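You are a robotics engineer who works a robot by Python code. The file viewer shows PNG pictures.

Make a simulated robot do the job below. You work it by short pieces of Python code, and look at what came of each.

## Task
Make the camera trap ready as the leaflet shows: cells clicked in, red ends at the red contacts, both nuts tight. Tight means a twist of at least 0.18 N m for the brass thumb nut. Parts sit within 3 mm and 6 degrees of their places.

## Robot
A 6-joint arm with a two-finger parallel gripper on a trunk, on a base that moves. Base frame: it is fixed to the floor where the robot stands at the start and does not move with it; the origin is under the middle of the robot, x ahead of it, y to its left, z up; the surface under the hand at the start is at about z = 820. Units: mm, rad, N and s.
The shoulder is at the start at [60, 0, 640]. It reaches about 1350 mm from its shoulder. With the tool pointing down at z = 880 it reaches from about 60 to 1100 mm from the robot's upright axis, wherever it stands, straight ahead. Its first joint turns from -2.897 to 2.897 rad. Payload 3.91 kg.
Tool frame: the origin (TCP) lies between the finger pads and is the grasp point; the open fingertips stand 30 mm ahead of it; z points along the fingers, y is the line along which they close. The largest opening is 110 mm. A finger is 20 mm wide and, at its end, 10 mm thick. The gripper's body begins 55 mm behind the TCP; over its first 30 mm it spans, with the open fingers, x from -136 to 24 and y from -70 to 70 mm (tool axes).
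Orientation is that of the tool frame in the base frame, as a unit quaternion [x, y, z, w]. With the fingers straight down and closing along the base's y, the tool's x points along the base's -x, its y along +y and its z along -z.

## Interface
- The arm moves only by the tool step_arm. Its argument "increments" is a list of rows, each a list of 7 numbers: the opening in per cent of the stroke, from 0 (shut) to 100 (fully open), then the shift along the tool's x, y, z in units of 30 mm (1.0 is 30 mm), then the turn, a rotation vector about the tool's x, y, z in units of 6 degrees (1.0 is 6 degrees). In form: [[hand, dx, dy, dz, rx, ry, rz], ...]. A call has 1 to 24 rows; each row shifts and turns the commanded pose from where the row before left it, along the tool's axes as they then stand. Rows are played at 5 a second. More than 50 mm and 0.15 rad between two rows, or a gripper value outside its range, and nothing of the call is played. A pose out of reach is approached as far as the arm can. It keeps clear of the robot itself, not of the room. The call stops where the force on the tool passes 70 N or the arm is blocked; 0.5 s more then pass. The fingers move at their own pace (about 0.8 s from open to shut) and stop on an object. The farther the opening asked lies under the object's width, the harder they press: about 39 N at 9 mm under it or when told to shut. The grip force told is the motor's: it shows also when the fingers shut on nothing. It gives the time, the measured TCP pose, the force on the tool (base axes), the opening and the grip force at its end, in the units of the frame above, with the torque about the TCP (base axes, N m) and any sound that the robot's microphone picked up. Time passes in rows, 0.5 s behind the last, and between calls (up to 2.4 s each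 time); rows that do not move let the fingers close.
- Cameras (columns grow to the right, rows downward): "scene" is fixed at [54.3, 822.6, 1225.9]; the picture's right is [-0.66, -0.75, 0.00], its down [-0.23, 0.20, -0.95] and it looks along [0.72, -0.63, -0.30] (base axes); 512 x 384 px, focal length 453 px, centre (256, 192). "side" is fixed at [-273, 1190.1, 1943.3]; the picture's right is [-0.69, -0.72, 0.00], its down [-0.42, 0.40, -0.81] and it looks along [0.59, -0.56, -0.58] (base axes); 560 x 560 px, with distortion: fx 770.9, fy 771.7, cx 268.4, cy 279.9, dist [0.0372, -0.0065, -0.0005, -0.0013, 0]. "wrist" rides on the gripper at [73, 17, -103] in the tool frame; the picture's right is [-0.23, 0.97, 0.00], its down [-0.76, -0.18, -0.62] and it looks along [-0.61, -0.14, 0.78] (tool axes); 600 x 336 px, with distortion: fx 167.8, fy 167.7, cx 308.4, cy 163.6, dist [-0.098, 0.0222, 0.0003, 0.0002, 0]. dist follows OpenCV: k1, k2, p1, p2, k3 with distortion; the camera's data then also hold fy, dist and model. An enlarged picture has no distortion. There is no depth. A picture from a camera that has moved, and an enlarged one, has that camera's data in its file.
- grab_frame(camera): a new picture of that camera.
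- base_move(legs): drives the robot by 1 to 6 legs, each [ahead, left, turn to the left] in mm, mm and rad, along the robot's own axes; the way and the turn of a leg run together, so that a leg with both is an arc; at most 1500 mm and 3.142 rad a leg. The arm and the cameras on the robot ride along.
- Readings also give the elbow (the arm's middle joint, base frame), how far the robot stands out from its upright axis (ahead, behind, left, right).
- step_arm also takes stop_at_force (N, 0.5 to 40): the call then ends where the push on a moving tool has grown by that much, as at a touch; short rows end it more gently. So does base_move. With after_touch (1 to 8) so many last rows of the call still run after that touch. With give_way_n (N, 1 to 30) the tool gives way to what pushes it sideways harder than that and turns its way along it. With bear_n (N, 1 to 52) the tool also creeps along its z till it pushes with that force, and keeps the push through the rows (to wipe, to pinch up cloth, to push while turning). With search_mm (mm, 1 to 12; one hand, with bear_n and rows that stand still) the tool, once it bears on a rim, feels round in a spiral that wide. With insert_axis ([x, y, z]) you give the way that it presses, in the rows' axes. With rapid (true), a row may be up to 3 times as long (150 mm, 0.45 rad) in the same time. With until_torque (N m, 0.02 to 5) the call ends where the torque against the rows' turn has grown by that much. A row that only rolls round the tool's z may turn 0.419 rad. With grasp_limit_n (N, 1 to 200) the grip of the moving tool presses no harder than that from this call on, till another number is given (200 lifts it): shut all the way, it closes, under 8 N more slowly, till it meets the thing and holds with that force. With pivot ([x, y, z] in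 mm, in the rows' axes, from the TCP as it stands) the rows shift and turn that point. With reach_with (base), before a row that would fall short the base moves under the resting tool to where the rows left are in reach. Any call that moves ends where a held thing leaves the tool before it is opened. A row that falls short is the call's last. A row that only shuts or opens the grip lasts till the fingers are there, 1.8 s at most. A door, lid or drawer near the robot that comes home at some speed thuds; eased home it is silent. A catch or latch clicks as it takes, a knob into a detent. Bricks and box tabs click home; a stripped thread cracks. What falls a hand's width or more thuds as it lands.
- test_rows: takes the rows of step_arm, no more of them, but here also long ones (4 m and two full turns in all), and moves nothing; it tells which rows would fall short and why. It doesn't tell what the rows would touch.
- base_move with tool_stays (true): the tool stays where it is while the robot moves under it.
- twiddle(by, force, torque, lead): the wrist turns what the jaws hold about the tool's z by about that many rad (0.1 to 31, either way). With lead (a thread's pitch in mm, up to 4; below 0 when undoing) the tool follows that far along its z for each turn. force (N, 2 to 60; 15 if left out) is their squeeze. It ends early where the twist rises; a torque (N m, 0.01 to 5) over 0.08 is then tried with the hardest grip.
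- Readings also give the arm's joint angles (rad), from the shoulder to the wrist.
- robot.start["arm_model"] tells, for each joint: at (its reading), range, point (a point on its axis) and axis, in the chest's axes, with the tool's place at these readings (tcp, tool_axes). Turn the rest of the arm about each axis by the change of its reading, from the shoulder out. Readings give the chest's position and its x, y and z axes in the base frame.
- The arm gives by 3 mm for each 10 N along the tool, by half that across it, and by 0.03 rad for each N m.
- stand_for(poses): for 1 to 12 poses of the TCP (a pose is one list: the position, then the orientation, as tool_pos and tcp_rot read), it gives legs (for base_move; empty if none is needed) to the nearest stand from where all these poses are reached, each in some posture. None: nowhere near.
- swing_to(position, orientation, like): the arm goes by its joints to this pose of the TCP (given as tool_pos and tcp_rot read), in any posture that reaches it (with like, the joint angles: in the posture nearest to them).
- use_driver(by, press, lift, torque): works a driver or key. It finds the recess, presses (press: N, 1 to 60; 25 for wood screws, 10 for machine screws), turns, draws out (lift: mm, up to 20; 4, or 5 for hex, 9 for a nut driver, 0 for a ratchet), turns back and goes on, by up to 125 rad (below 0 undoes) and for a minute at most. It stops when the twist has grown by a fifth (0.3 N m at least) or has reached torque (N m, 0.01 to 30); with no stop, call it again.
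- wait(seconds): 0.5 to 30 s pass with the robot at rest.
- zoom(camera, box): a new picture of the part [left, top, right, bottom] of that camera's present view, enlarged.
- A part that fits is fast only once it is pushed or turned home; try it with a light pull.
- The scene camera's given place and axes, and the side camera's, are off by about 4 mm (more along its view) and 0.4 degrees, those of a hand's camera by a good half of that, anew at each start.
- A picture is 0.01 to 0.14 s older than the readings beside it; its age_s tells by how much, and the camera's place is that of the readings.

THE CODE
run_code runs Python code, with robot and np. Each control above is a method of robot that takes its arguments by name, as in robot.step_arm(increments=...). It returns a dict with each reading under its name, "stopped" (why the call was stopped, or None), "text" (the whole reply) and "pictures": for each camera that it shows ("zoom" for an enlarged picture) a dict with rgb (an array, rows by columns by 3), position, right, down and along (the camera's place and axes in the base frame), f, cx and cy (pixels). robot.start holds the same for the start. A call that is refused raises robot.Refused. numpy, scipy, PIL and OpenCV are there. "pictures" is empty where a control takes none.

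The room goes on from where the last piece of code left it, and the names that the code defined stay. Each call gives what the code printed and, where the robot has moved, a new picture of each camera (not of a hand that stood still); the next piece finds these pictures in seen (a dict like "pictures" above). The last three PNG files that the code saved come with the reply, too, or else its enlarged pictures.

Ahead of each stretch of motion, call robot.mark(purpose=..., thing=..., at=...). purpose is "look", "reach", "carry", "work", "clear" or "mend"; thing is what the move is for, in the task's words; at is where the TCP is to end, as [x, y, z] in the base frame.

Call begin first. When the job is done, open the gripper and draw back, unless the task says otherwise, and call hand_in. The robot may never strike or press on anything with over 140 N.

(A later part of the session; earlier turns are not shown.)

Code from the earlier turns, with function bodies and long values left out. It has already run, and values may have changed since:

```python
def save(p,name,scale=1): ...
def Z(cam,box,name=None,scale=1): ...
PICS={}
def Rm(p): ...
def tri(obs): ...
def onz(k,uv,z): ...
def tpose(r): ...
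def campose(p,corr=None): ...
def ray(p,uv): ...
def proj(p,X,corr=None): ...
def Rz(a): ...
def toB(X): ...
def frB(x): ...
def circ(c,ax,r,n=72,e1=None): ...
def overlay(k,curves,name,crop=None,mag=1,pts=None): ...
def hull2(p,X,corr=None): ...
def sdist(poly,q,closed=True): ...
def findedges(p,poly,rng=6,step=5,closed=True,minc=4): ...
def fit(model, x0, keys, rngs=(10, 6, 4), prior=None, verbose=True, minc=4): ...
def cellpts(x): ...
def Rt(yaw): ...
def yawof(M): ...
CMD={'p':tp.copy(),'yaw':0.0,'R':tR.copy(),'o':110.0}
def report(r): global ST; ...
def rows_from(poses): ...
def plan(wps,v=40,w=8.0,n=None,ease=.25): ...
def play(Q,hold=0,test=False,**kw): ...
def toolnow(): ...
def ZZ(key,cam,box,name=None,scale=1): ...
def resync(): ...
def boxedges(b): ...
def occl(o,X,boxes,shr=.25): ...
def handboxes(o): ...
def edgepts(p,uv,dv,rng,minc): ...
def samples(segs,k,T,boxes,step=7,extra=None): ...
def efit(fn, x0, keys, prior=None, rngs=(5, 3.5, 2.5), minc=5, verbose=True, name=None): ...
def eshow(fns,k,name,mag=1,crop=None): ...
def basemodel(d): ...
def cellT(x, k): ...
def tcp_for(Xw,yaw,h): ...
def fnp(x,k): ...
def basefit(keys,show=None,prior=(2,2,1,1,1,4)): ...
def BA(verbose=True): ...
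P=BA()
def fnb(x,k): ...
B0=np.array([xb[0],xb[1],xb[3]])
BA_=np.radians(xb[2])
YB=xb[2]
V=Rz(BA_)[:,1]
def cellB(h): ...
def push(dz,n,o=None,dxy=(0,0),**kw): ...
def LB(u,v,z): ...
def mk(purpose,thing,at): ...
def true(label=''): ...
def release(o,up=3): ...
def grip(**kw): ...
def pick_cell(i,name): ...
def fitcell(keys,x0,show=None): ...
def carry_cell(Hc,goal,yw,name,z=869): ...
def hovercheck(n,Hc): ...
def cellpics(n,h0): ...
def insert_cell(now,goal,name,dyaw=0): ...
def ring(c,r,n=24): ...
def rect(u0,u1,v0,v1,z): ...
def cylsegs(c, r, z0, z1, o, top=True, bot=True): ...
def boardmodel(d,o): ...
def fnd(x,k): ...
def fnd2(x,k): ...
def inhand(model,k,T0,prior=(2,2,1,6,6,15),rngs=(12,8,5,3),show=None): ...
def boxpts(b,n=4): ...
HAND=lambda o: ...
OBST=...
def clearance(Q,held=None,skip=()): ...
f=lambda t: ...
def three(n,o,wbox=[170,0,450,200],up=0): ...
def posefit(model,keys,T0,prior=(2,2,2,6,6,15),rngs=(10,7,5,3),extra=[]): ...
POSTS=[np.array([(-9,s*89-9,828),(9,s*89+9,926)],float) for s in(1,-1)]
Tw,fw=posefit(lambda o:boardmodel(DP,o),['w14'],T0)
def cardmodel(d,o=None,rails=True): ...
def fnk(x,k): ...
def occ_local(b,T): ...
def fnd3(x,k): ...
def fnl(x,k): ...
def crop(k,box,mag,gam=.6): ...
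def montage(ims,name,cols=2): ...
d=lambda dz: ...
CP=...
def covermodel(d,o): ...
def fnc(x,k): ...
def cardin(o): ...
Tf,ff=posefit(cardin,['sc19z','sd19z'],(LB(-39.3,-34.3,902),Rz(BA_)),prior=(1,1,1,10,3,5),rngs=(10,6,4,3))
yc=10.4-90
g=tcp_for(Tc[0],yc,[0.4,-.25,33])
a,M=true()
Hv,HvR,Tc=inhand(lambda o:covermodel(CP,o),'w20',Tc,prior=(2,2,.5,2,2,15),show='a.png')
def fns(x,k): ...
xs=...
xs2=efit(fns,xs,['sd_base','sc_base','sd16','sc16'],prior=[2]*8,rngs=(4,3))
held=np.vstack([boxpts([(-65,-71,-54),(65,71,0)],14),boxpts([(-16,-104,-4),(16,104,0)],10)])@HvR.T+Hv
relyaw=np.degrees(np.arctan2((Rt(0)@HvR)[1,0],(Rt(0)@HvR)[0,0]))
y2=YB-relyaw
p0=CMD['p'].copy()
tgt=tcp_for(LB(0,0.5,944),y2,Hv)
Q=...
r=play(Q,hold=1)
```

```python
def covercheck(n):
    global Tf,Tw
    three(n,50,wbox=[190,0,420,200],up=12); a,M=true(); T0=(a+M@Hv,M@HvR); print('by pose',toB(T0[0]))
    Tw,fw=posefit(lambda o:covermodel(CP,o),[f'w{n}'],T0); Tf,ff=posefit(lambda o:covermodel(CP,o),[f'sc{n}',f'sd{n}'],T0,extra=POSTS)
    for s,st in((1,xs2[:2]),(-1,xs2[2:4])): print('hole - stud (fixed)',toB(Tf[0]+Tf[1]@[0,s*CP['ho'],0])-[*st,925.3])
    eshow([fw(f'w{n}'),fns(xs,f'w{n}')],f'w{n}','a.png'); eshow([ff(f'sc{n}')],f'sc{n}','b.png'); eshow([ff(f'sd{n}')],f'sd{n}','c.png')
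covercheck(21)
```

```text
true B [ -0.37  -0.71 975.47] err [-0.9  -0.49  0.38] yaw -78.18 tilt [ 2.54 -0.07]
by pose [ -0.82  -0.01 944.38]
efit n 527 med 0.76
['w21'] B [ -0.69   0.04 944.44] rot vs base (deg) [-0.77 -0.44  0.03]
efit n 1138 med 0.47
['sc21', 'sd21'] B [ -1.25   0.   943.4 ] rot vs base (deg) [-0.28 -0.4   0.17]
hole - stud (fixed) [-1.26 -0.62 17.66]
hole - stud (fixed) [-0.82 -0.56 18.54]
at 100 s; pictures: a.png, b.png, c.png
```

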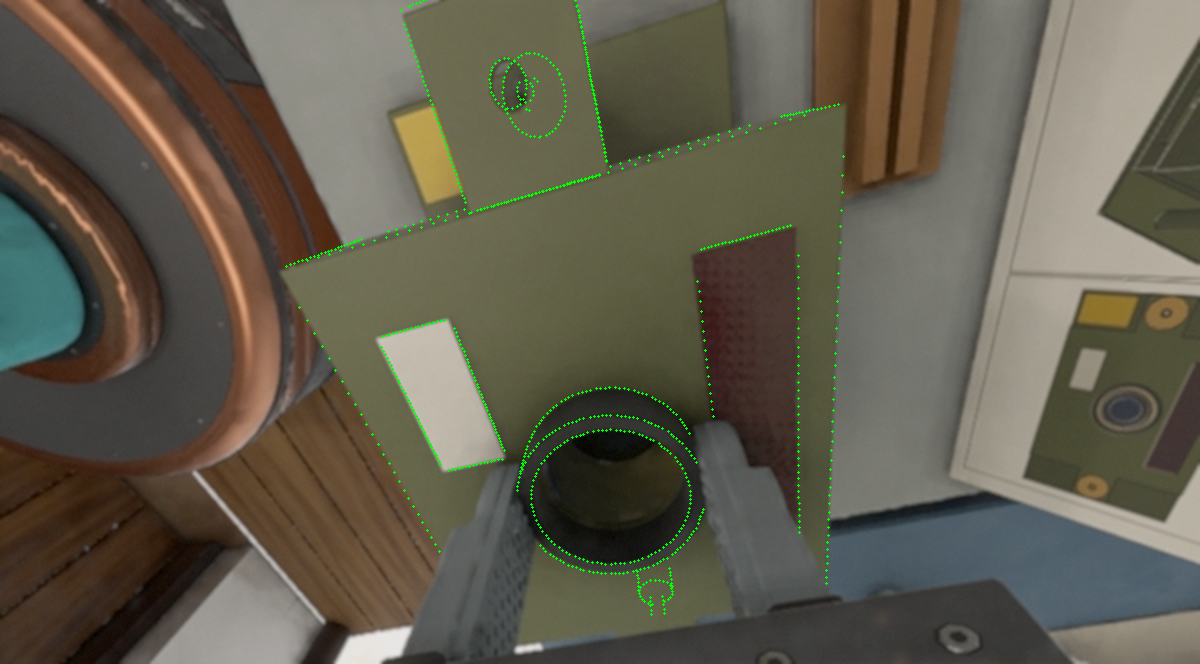

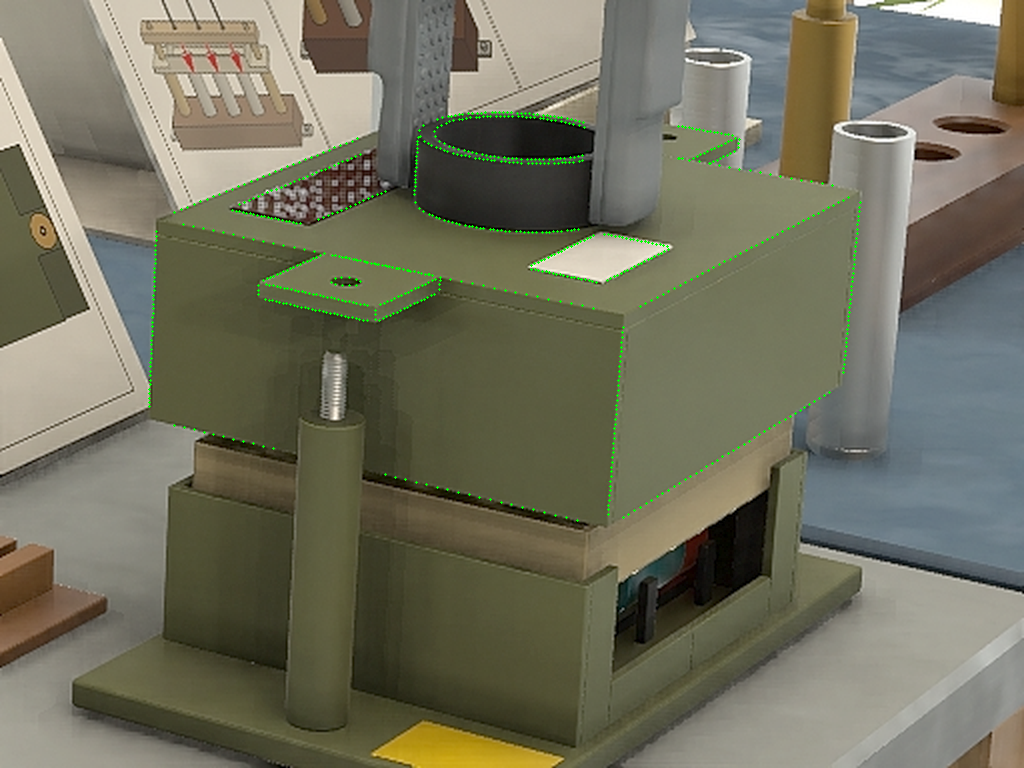

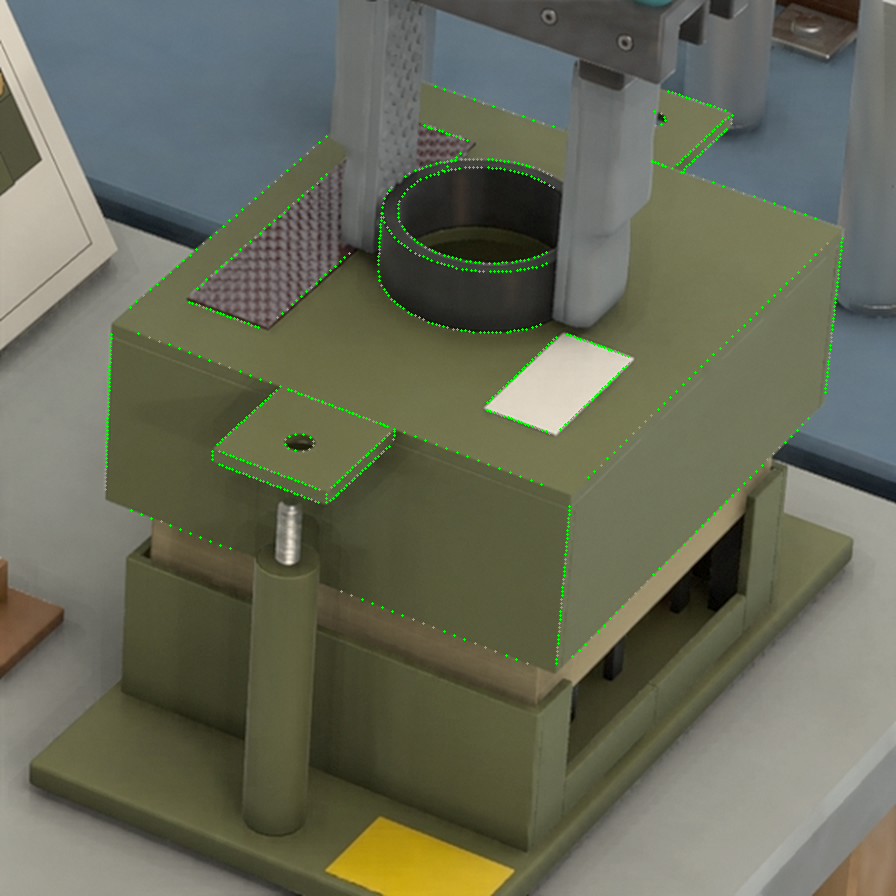

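```python
now=np.array([-1.0,-.55,943.4]); d=lambda z:CMD['p']+Rz(BA_)@(np.r_[0,0,z]-now); y=CMD['yaw']-.12
Q=np.array([[*d(z),y,0] for z in (940,936,933,930,927,924,920,916,913,910.5,908.5)])
r=play(Q,stop_at_force=8); a,M=true(); print(toB(a+M@Hv))
```

```text
t 103.1 stop stopped in row 11: the force on the tool changed by as much as was asked; the commanded pose now lies on the row's line, as far along as the tool got | pos [699.6   0.8 946.3] B [ -1.03   0.99 943.25] yaw -78.55 tilt(mrad) [ 4.36 -0.98] | F [0.2, 0.9, -1.0] T [0.29, 0.08, -0.05] | w 49.8 g 38.8 | err [-2.64  0.12  3.06]
    stopped in row 11: the force on the tool changed by as much as was asked; the commanded pose now lies on the row's line, as far along as the tool got
 true B [ -0.06   1.63 944.36] err [0. 0. 0.] yaw -78.36 tilt [3.22 1.46]
[ -0.48   2.38 913.26]
at 103 s; pictures: scene, wrist, side
```

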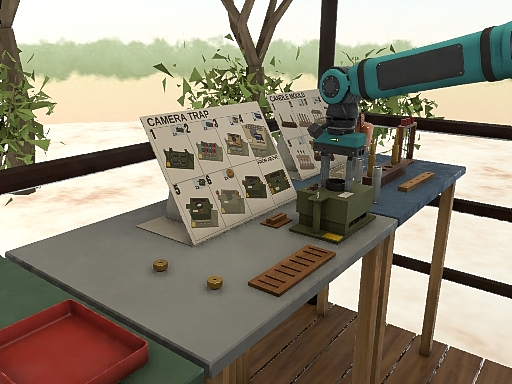

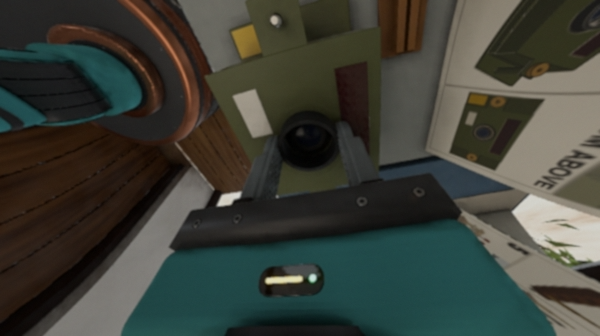

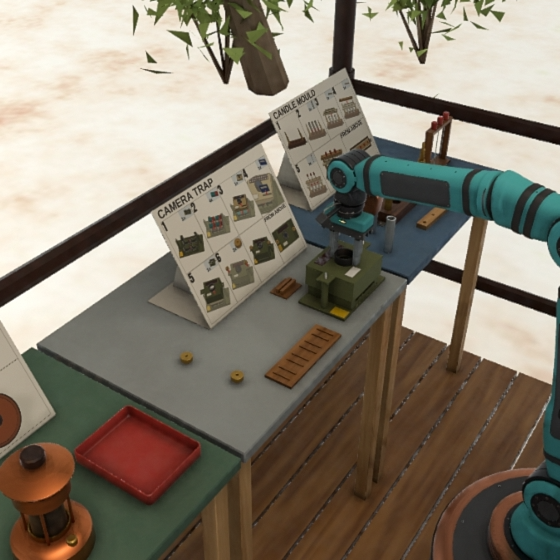

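```python
covercheck(22)
```

```text
true B [ -0.06   1.63 944.36] err [0. 0. 0.] yaw -78.36 tilt [3.22 1.46]
by pose [ -0.48   2.38 913.26]
efit n 519 med 0.84
['w22'] B [ -0.24   1.91 912.53] rot vs base (deg) [-0.03 -0.34 -0.12]
efit n 1091 med 0.49
['sc22', 'sd22'] B [ -0.36   1.4  912.11] rot vs base (deg) [-0.05 -0.35  0.05]
hole - stud (fixed) [ -0.18   0.78 -13.27]
hole - stud (fixed) [ -0.1    0.84 -13.11]
at 103 s; pictures: a.png, b.png, c.png
```

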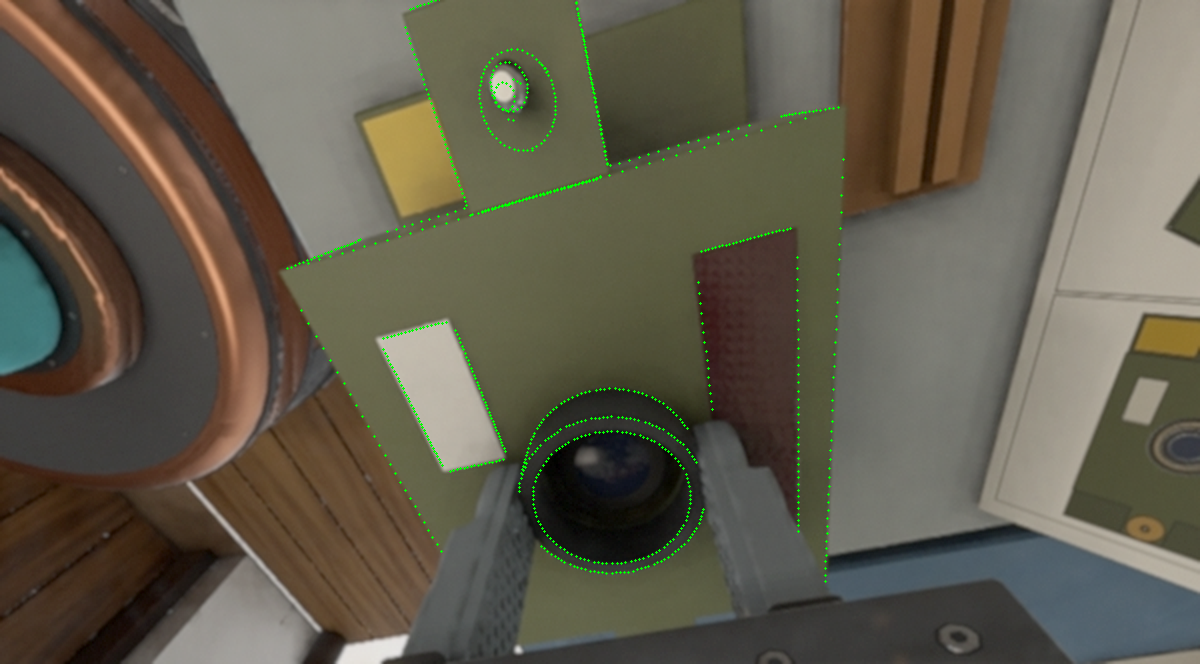

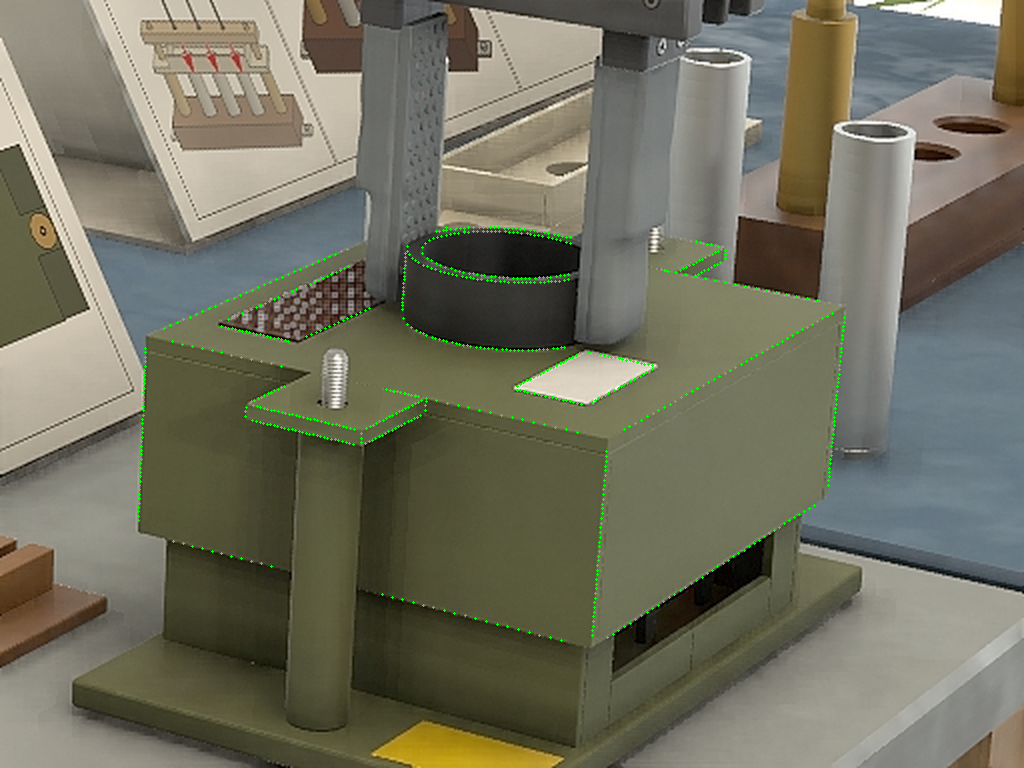

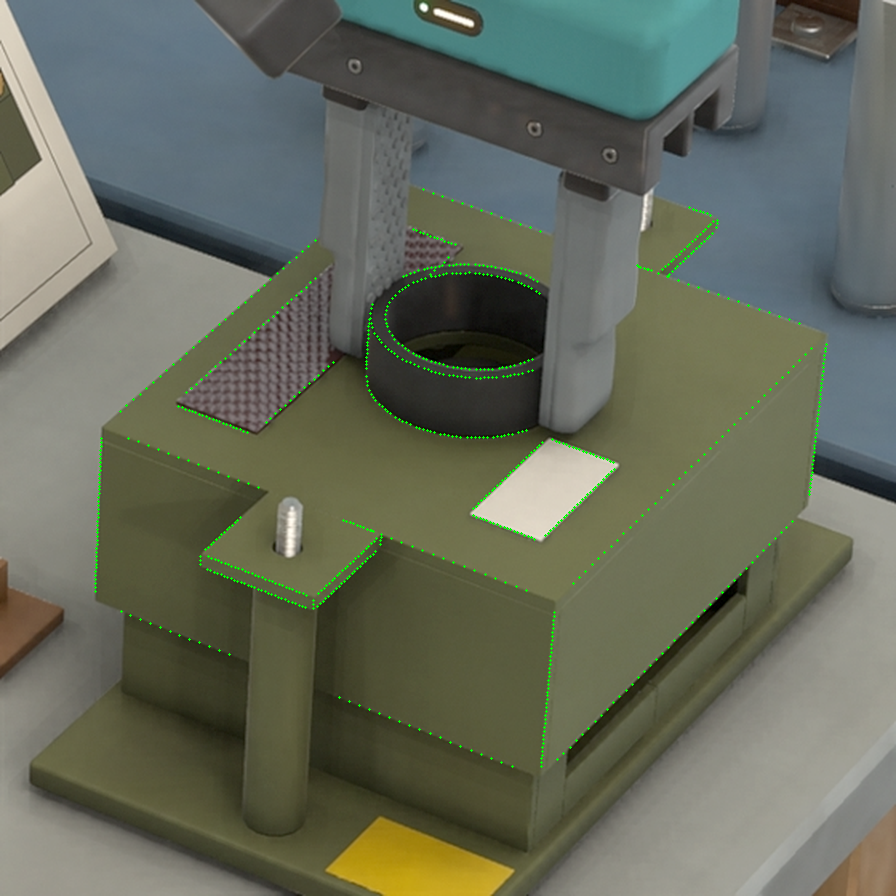

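```python
ZZ('sc_nA','scene',[190,264,240,301],None,2); ZZ('sd_nA','side',[210,350,264,404],None,1.6)
ZZ('sc_nB','scene',[136,247,186,284],None,2); ZZ('sd_nB','side',[160,330,214,384],None,1.6)
for k in('sc_nA','sd_nA','sc_nB','sd_nB'): PICS[k]['open']=50
montage([crop('sc_nA',(312,184,712,584),1.3),crop('sd_nA',(248,248,648,648),1.3),crop('sc_nB',(312,184,712,584),1.3),crop('sd_nB',(248,248,648,648),1.3)],'a.png')
p=ZZ('stud','wrist',[255,2,300,40],'b.png',2)
ZZ('stud2','scene',[305,185,329,205],'c.png',2)
```

```text
at 103 s; pictures: a.png, b.png, c.png
```

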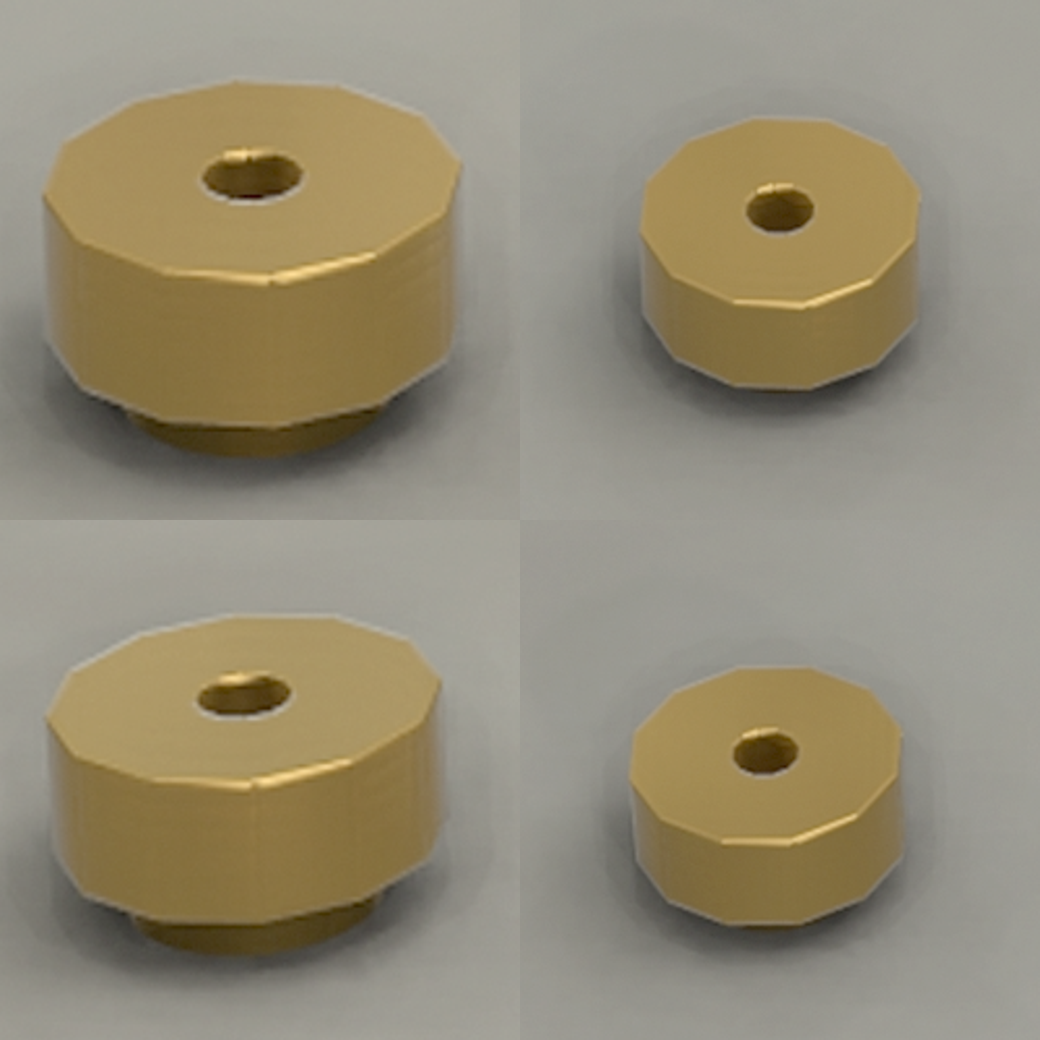

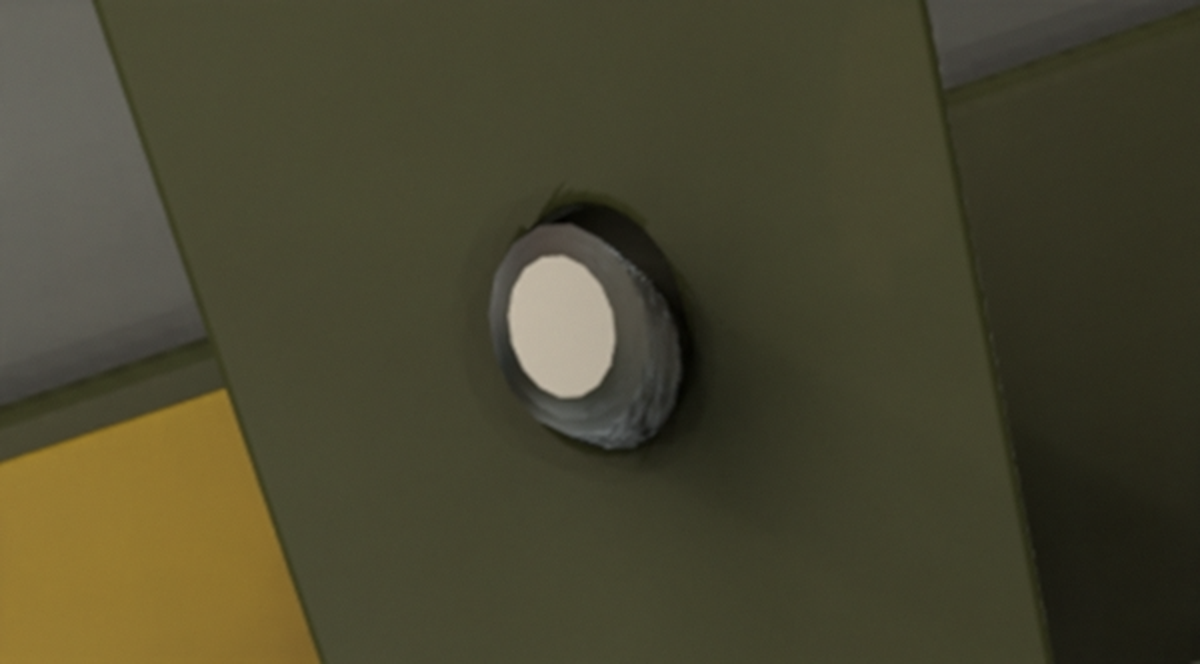

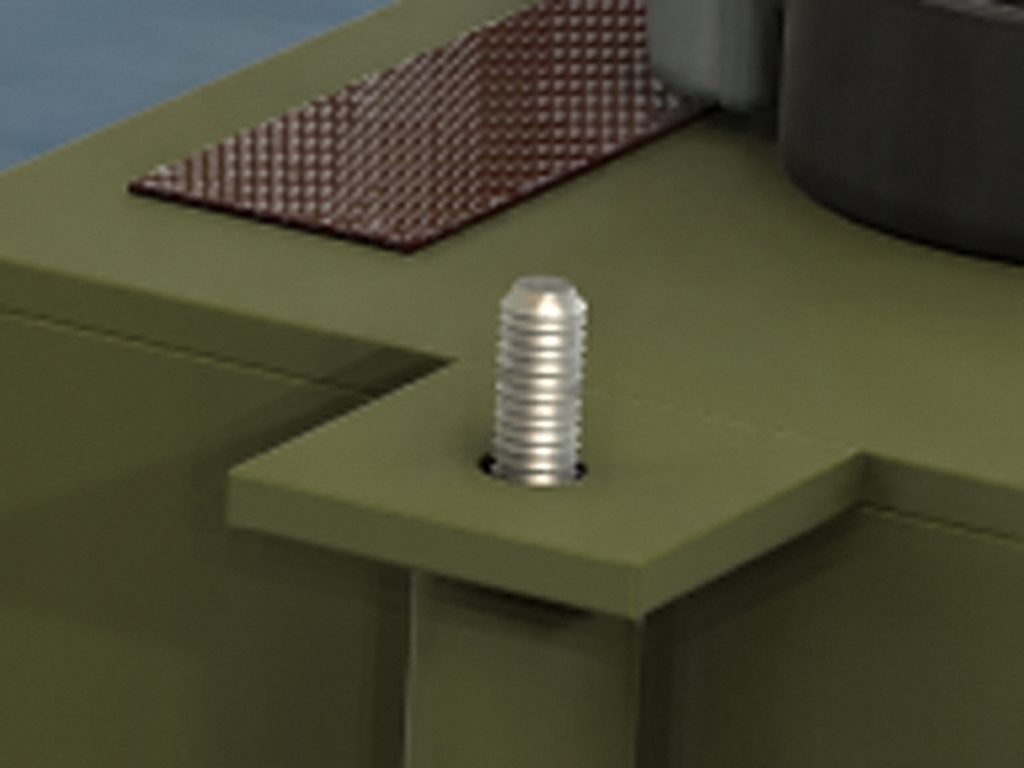

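```python
NP=dict(R=13,h=10,r=3,cr=9,ch=15.5)
def nutmodel(d,o):
    from types import SimpleNamespace as NS
    b=NS(**d); t=np.radians(np.arange(13)*30+15); Vx=np.c_[b.R*np.cos(t),b.R*np.sin(t)]; S=[]; vis=[]
    for i in range(12):
        n=(Vx[i]+Vx[i+1])/2; f=np.dot(o[:2]-n,n)>0; vis.append(f)
        S.append([(*Vx[i],0),(*Vx[i+1],0)])
    a0=np.arctan2(o[1],o[0]); 
    for i in range(12): S.append([(*Vx[i],-b.h),(*Vx[i+1],-b.h)]); S.append([(*Vx[i],0),(*Vx[i],-b.h)])
    S=np.array(S,float); S=np.vstack([S,ring((0,0,0),b.r,12),cylsegs((0,0),b.cr,-b.ch,-b.h,o,top=False)])
    w=b.R*.966; k=b.R*.2588; m=b.R*.707
    return S,[np.array([(-i,-j,-b.h),(i,j,0)]) for i,j in((w,k),(k,w),(m,m),((w+m)/2,(k+m)/2),((k+m)/2,(w+m)/2))]
NK=list(NP)
def fnn(x,k):
    T=(x[:3],Rz(np.radians(x[3]))); o=(campose(PICS[k])[0]-T[0])@T[1]; d=dict(NP)
    if len(x)>4: d.update(zip(NK,x[4:]))
    segs,bx=nutmodel(d,o); return segs,T,bx
NUT={}
for n,uvs in(('A',[(312+271/1.3,184+283/1.3),(312+378/1.3,184+258/1.3),(312+164/1.3,184+272/1.3)]),('B',[(312+255/1.3,184+(786-520)/1.3),(312+354/1.3,184+(764-520)/1.3),(312+158/1.3,184+(779-520)/1.3)])):
    c=P['nut'+n]; vs=np.array([onz('sc_n'+n,uv,c[2])-c for uv in uvs]); an=np.degrees(np.arctan2(vs[:,1],vs[:,0])); print(np.linalg.norm(vs,axis=1),an,(an-15)%30)
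    a0=np.degrees(np.angle(np.exp(1j*np.radians(an-15)*12).sum()))/12
    x0=np.r_[c,a0,list(NP.values())]
    x=efit(fnn,x0,['sc_n'+n,'sd_n'+n],prior=[2]*9,rngs=(14,9,5,3)); print(n,x,toB(x[:3])); NUT[n]=x
    eshow([fnn(x,'sc_n'+n)],'sc_n'+n,n+'.png',1.5,(312,184,712,584))
```

```text
[14.76 14.36 14.05] [148.06 178.2  119.01] [13.06 13.2  14.01]
efit n 428 med 0.54
A [644.87 399.45 835.87  14.51  13.88  10.94   3.21   9.21  15.66] [ 26.57 402.44 832.82]
[15.09 14.87 14.12] [ 152.6  -179.42  124.67] [17.6  15.58 19.67]
efit n 397 med 0.66
B [766.48 438.42 835.76 -11.28  13.89  10.87   3.25   7.92  16.38] [153.57 415.82 832.71]
at 103 s; pictures: A.png, B.png
```

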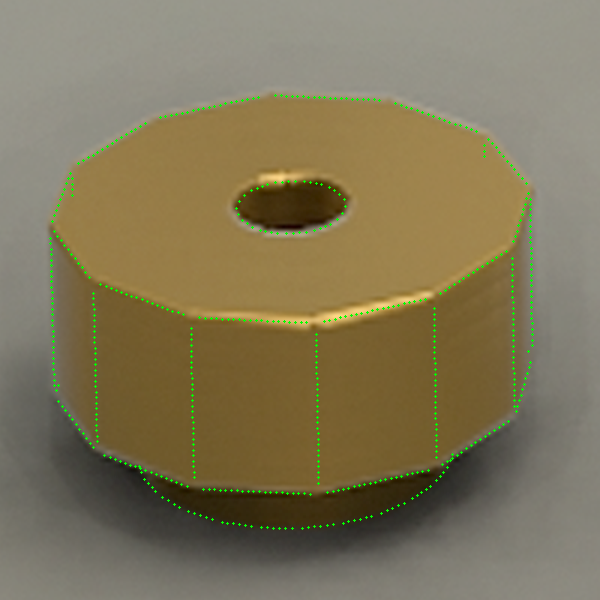

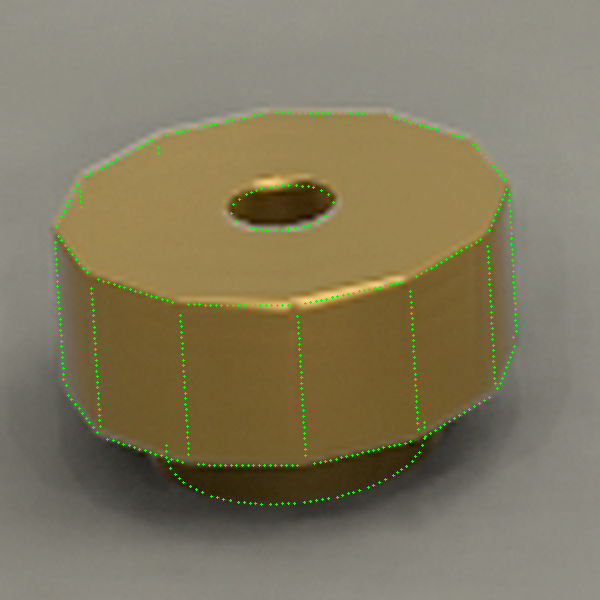

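```python
NP.update(R=13.95,h=10.9,r=3.2,cr=9.2,ch=15.8)
OBST['cover']=np.vstack([boxpts([(-65,-71,858),(65,71,912)],14),boxpts([(-26,-26,912),(26,26,930)],6)])
mk('clear','cover',toolnow()[0]+[0,0,28])
release(62,-0.5)
def to_nut(n,yn,name,via):
    p0=CMD['p'].copy(); y0=CMD['yaw']; g=NUT[n][:3]+[0,0,18]; gb=toB(g); f=lambda t:y0+(yn-y0)*t
    Q=plan([(p0+[0,0,22],y0,CMD['o'])]+[(LB(*q),f(t),o) for q,t,o in via]+[(g+[0,0,52]-V*14,f(.98),46),(g+[0,0,22],yn,46)],v=42,w=8); print(len(Q)); clearance(Q)
    mk('reach',name,g); r=play(Q,hold=1); true()
to_nut('A',14.5,'first brass thumb nut',[((2,30,978),.1,58),((8,130,976),.35,52),((18,280,945),.72,46)])
```

```text
t 103.6 stop None | pos [699.    0.7 946. ] B [ -1.63   1.02 942.95] yaw -78.55 tilt(mrad) [ 4.36 -0.98] | F [-0.1, 0.4, -0.5] T [-0.01, 0.0, 0.01] | w 62.2 g 0.2 | err [-0.87 -0.92 -1.26]
18
clearance {'leaflet': (90.0, 14), 'studs': (25.7, 6), 'tube': (117.7, 0), 'cover': (3.6, 0)}
t 108.3 stop None | pos [643.7 398.1 873.9] B [ 25.15 401.35 870.85] yaw 14.59 tilt(mrad) [ 2.49 -3.71] | F [0.3, 0.1, -0.2] T [0.02, -0.04, 0.0] | w 47.1 g 0.0 | err [-1.17 -1.35 -1.97]
 true B [ 25.67 402.62 871.61] err [-0.9   0.18 -1.21] yaw 14.74 tilt [-3.33 -4.09]
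at 108 s; pictures: scene, wrist, side
```

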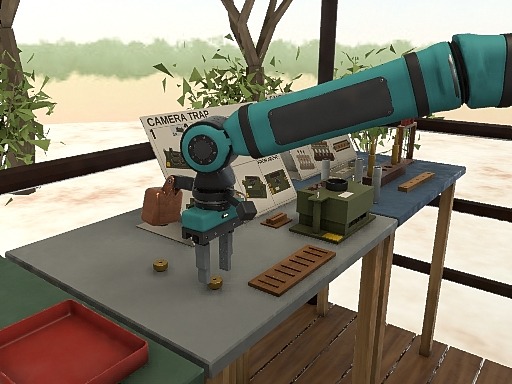

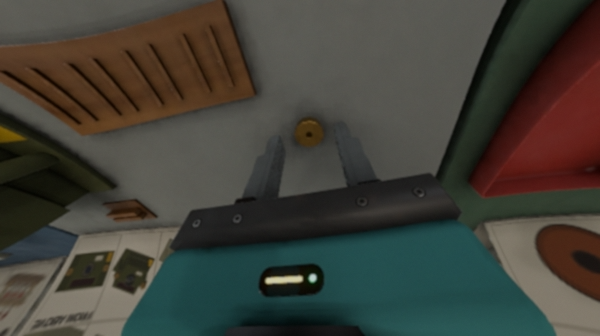

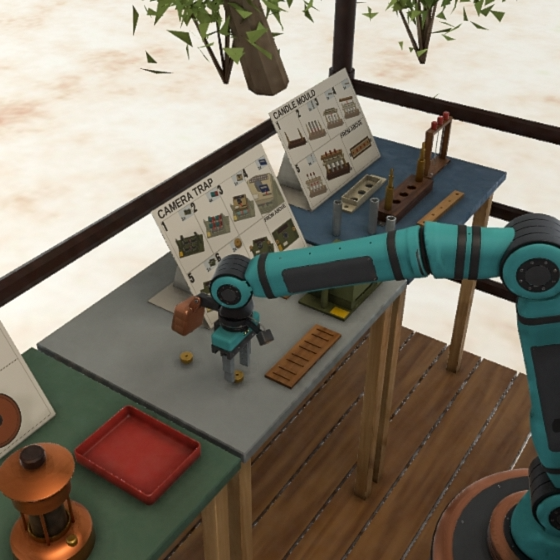

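```python
def pick_nut(n,key,yn):
    a,M=true(); ZZ(key,'wrist',[265,85,355,165],None,2)['open']=46
    h,hR,T=inhand(lambda o:nutmodel(NP,o),key,(NUT[n][:3],Rz(np.radians(NUT[n][3]))),prior=(3,3,.1,.5,.5,20),rngs=(20,12,7,4),show='a.png')
    if np.linalg.norm(T[0]-NUT[n][:3])>3.5: print('check'); return T
    resync(); g=tcp_for(T[0],yn,[0.3,-.25,18.3])
    r=play(plan([(g+[0,0,12],yn,44),(g,yn,40)],n=4),hold=1); a,M=true()
    if not r['stopped'] and np.linalg.norm(a-g)<3: grip()
    return T
Tn=pick_nut('A','w23',14.5)
```

```text
true B [ 25.67 402.62 871.61] err [-0.9   0.18 -1.21] yaw 14.74 tilt [-3.33 -4.09]
efit n 188 med 0.53
shift [ -1.5    0.23   2.35  -0.14   0.05 -10.81] in tool [ 0.34  0.49 36.45] yaw 13.887713281287626
t 109.4 stop None | pos [642.6 400.1 855.1] B [ 24.48 403.53 852.05] yaw 14.59 tilt(mrad) [ 6.2  -1.22] | F [-0.4, 0.0, 0.1] T [0.02, -0.03, 0.03] | w 40.0 g 0.2 | err [-1.    0.1  -1.41]
 true B [ 25.27 403.42 853.02] err [-0.17  0.18 -0.45] yaw 14.68 tilt [ 2.07 -3.34]
t 109.9 stop None | pos [642.9 400.3 855.2] B [ 24.82 403.67 852.15] yaw 14.59 tilt(mrad) [ 4.22 -1.48] | F [-0.1, 1.0, 0.1] T [-0.05, 0.04, 0.0] | w 27.0 g 38.7 | err [-0.7   0.3  -1.31]
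    mean force: [-0.02, -0.14, -0.05]
at 110 s; pictures: scene, wrist, side, a.png
```

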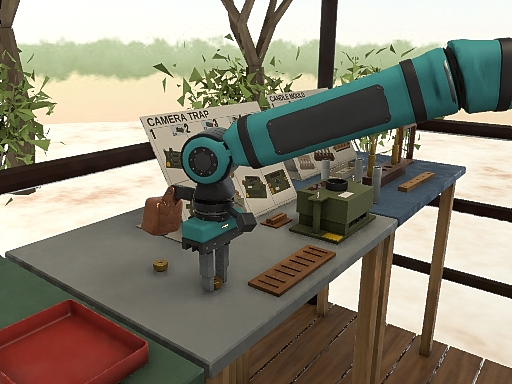

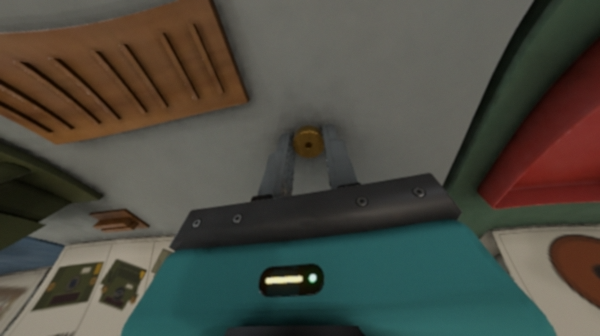

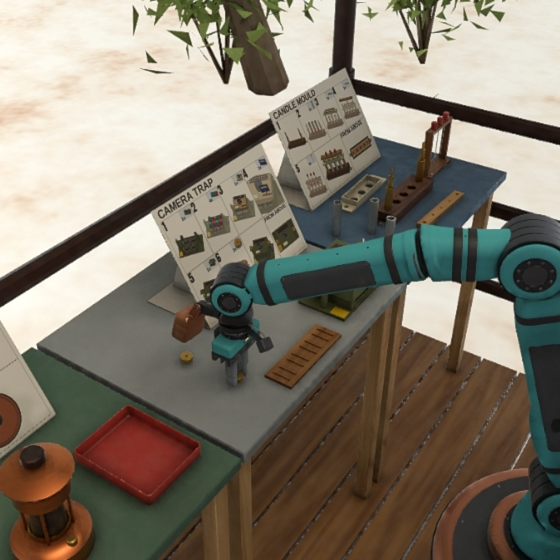

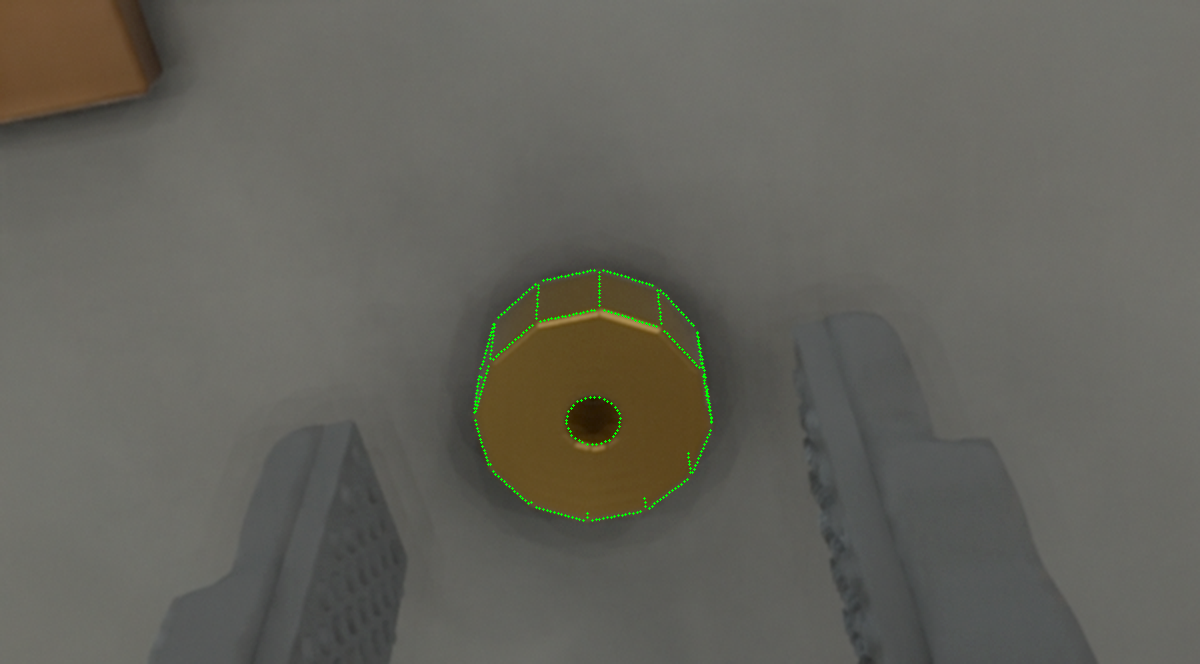

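```python
a,M=true()
ZZ('w24','wrist',[265,95,355,175],None,2)['open']=27; ZZ('sc24','scene',[190,254,240,291],None,2)['open']=27; ZZ('sd24','side',[210,345,264,399],None,1.6)['open']=27
def nutfit(keys,c0,ang,prior=(2,2,2,5,.5,.5),rngs=(14,9,5,3),show=None,size=False):
    def f(x,k):
        d=dict(NP)
        if size: d.update(R=x[4],h=x[5])
        T=(x[:3],Rz(np.radians(x[3]))); segs,bx=nutmodel(d,(campose(PICS[k])[0]-T[0])@T[1]); return segs,T,bx
    x=efit(f,np.r_[c0,ang,NP['R'],NP['h']],keys,prior=prior,rngs=rngs)
    a,M=PICS[keys[0]]['tool']; print(keys,'B',toB(x[:3]),'ang',x[3:],'in tool',M.T@(x[:3]-a))
    if show:
        for k,nm in zip(keys,show): eshow([f(x,k)],k,nm)
    return x
x=nutfit(['w24','sc24','sd24'],NUT['A'][:3],14.5,size=True,show=['a.png','b.png','c.png'])
nutfit(['sc24','sd24'],NUT['A'][:3],14.5)
```

```text
true B [ 25.57 403.45 853.24] err [ 0.13  0.22 -0.23] yaw 14.67 tilt [ 1.01 -4.32]
efit n 363 med 0.88
['w24', 'sc24', 'sd24'] B [ 26.41 403.11 833.41] ang [16.57 13.96 11.16] in tool [-0.82 -0.29 19.83]
efit n 214 med 0.81
['sc24', 'sd24'] B [ 26.39 403.15 833.25] ang [16.59 13.95 10.9 ] in tool [-0.8  -0.25 19.99]
at 110 s; pictures: a.png, b.png, c.png
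```

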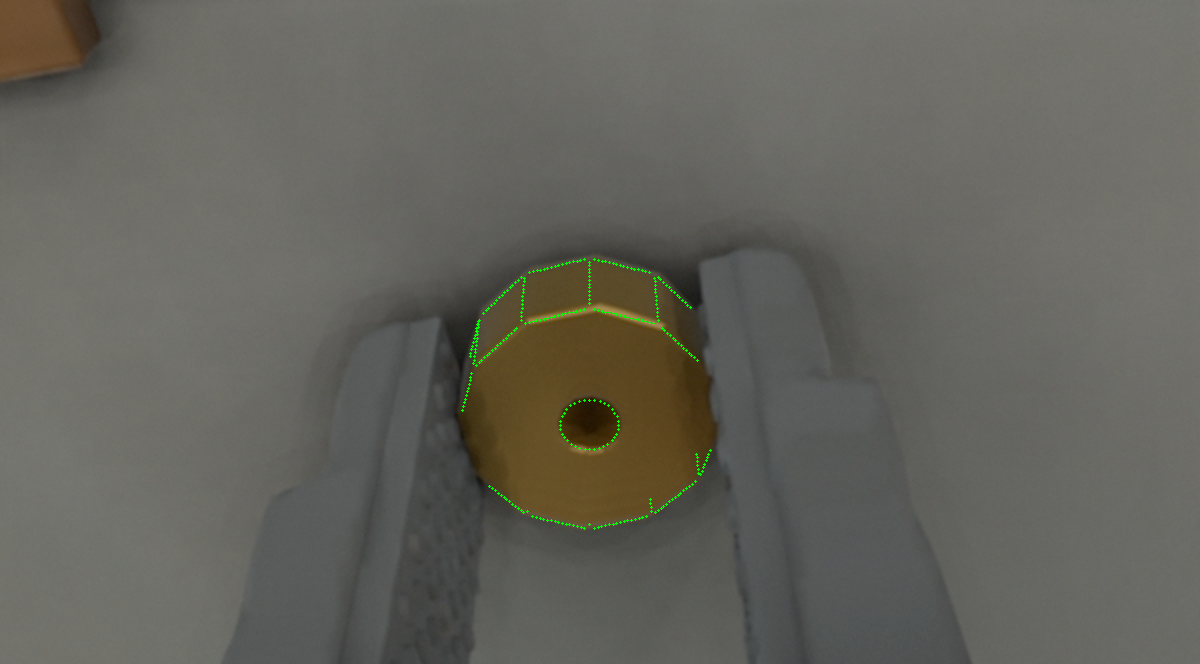

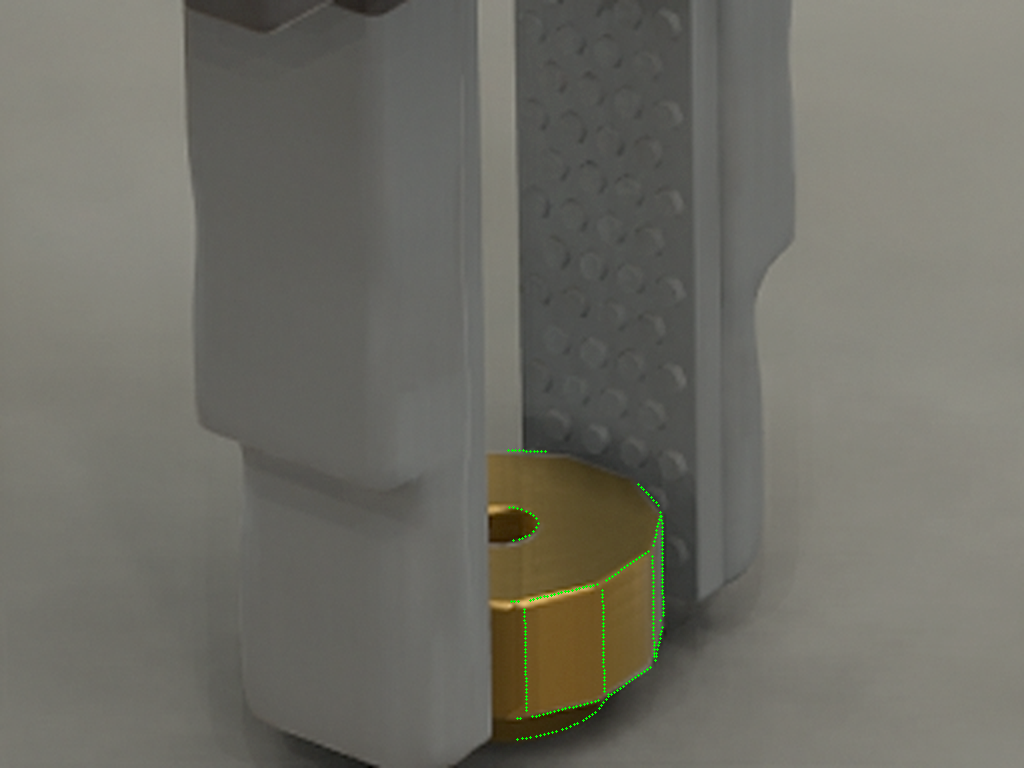

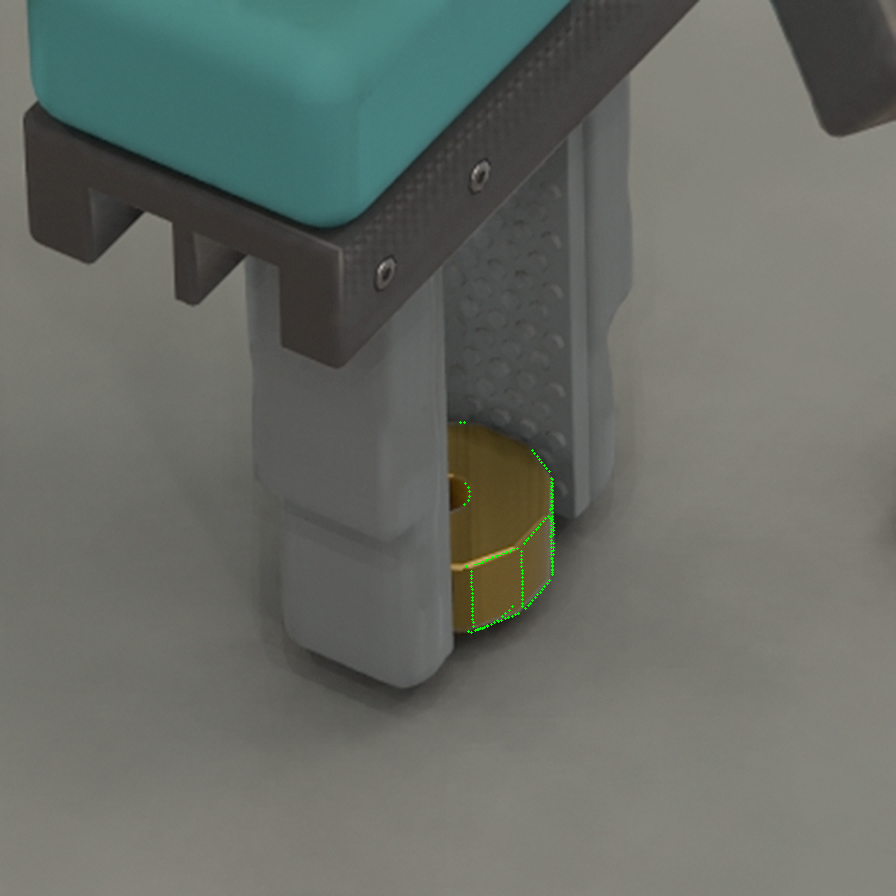

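```python
Hn=np.array([-.8,-.27,19.9])
def carry_nut(Hn,st,yn,name,via):
    resync(); p0=CMD['p'].copy(); y0=CMD['yaw']; f=lambda t:y0+(yn-y0)*t
    tgt=tcp_for(LB(*st,925.3+15.8+5),yn,Hn)
    Q=plan([(p0+[0,0,20],y0,0)]+[(LB(*q),f(t),0) for q,t in via]+[(tgt+[0,0,10],yn,0),(tgt,yn,0)],v=42,w=8); print(len(Q)); clearance(Q,boxpts([(-14,-14,20),(14,14,36)]))
    mk('carry',name,tgt-[0,0,6]); r=play(Q,hold=1); true()
STR=np.array([0,-89.0]); STL=np.array([0,89.4])
carry_nut(Hn,STR,100,'first brass thumb nut',[((22,340,925),.15),((12,170,980),.5),((4,0,986),.85),((0,-72,983),.98)])
```

```text
18
clearance {'leaflet': (88.6, 0), 'studs': (8.4, 17), 'tube': (121.8, 17), 'cover': (18.6, 17)}
t 114.7 stop None | pos [715.  -90.1 965. ] B [ -4.46 -91.14 961.95] yaw 99.82 tilt(mrad) [-1.77  4.11] | F [0.3, 0.0, -0.8] T [-0.01, 0.01, 0.02] | w 27.0 g 38.8 | err [-3.8  -2.17 -4.05]
 true B [ -3.65 -89.68 962.63] err [-3.35  0.11 -3.37] yaw 99.82 tilt [-1.91  3.51]
at 115 s; pictures: scene, wrist, side
```

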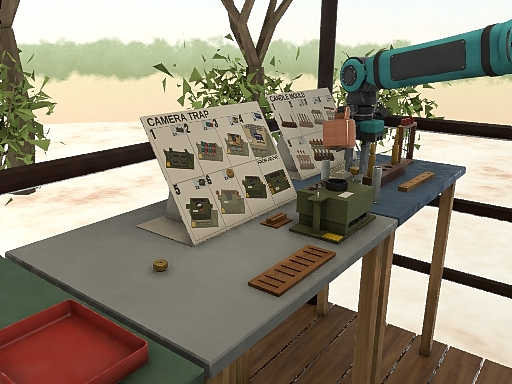

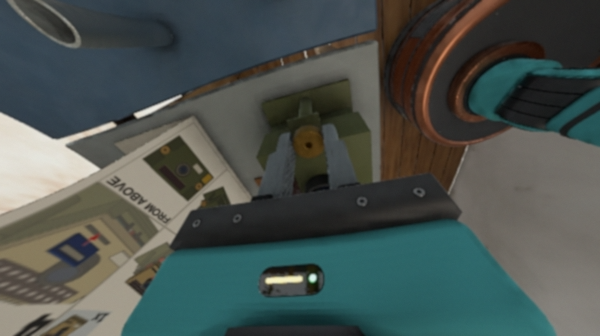

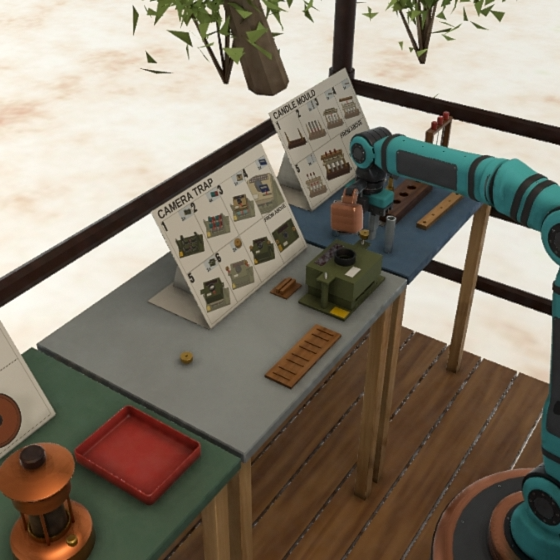

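```python
def nutpics(n,st,o=27):
    for k,c,hw,hh,s in((f'sc{n}','scene',22,16.5,2),(f'sd{n}','side',24,24,1.6)):
        p=dict(robot.start['pictures'][c]); p.update(cam=c,pos0=np.array(p['position']),R0=Rm(p),scale=1); u,v=proj(p,LB(*st,930))[0]
        ZZ(k,c,[int(u-hw),int(v-hh),int(u+hw),int(v+hh)],None,s)['open']=o
    ZZ(f'w{n}','wrist',[240,60,380,185],None,2)['open']=o
nutpics(25,STR); a,M=true(); c0=a+M@Hn; print('by pose',toB(c0))
x=nutfit(['sc25','sd25'],c0,yawof(M),show=['b.png','c.png'])
for k in('sc25','sd25'): 
    S=fns(xs2,k); T=(x[:3],Rz(np.radians(x[3]))); sg,bx=nutmodel(NP,(campose(PICS[k])[0]-T[0])@T[1]); eshow([S,(sg,T,bx)],k,'b.png' if k[1]=='c' else 'c.png')
print('nut - stud (fixed)',toB(x[:3])[:2]-xs2[2:4])
Tw,fw=posefit(lambda o:covermodel(CP,o),['w25'],(LB(-.3,1.4,912.1),Rz(BA_)),prior=(2,2,.3,2,2,3)); eshow([fw('w25')],'w25','a.png')
```

```text
true B [ -3.65 -89.68 962.63] err [-3.35  0.11 -3.37] yaw 99.82 tilt [-1.91  3.51]
by pose [ -3.37 -88.81 942.73]
efit n 239 med 0.73
['sc25', 'sd25'] B [ -3.99 -88.7  944.75] ang [101.93  13.95  10.9 ] in tool [-0.9   0.35 17.89]
nut - stud (fixed) [-3.82 -0.07]
efit n 172 med 0.46
['w25'] B [ -0.3    1.36 911.69] rot vs base (deg) [ 0.38 -0.26 -0.12]
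at 115 s; pictures: b.png, c.png, a.png
```

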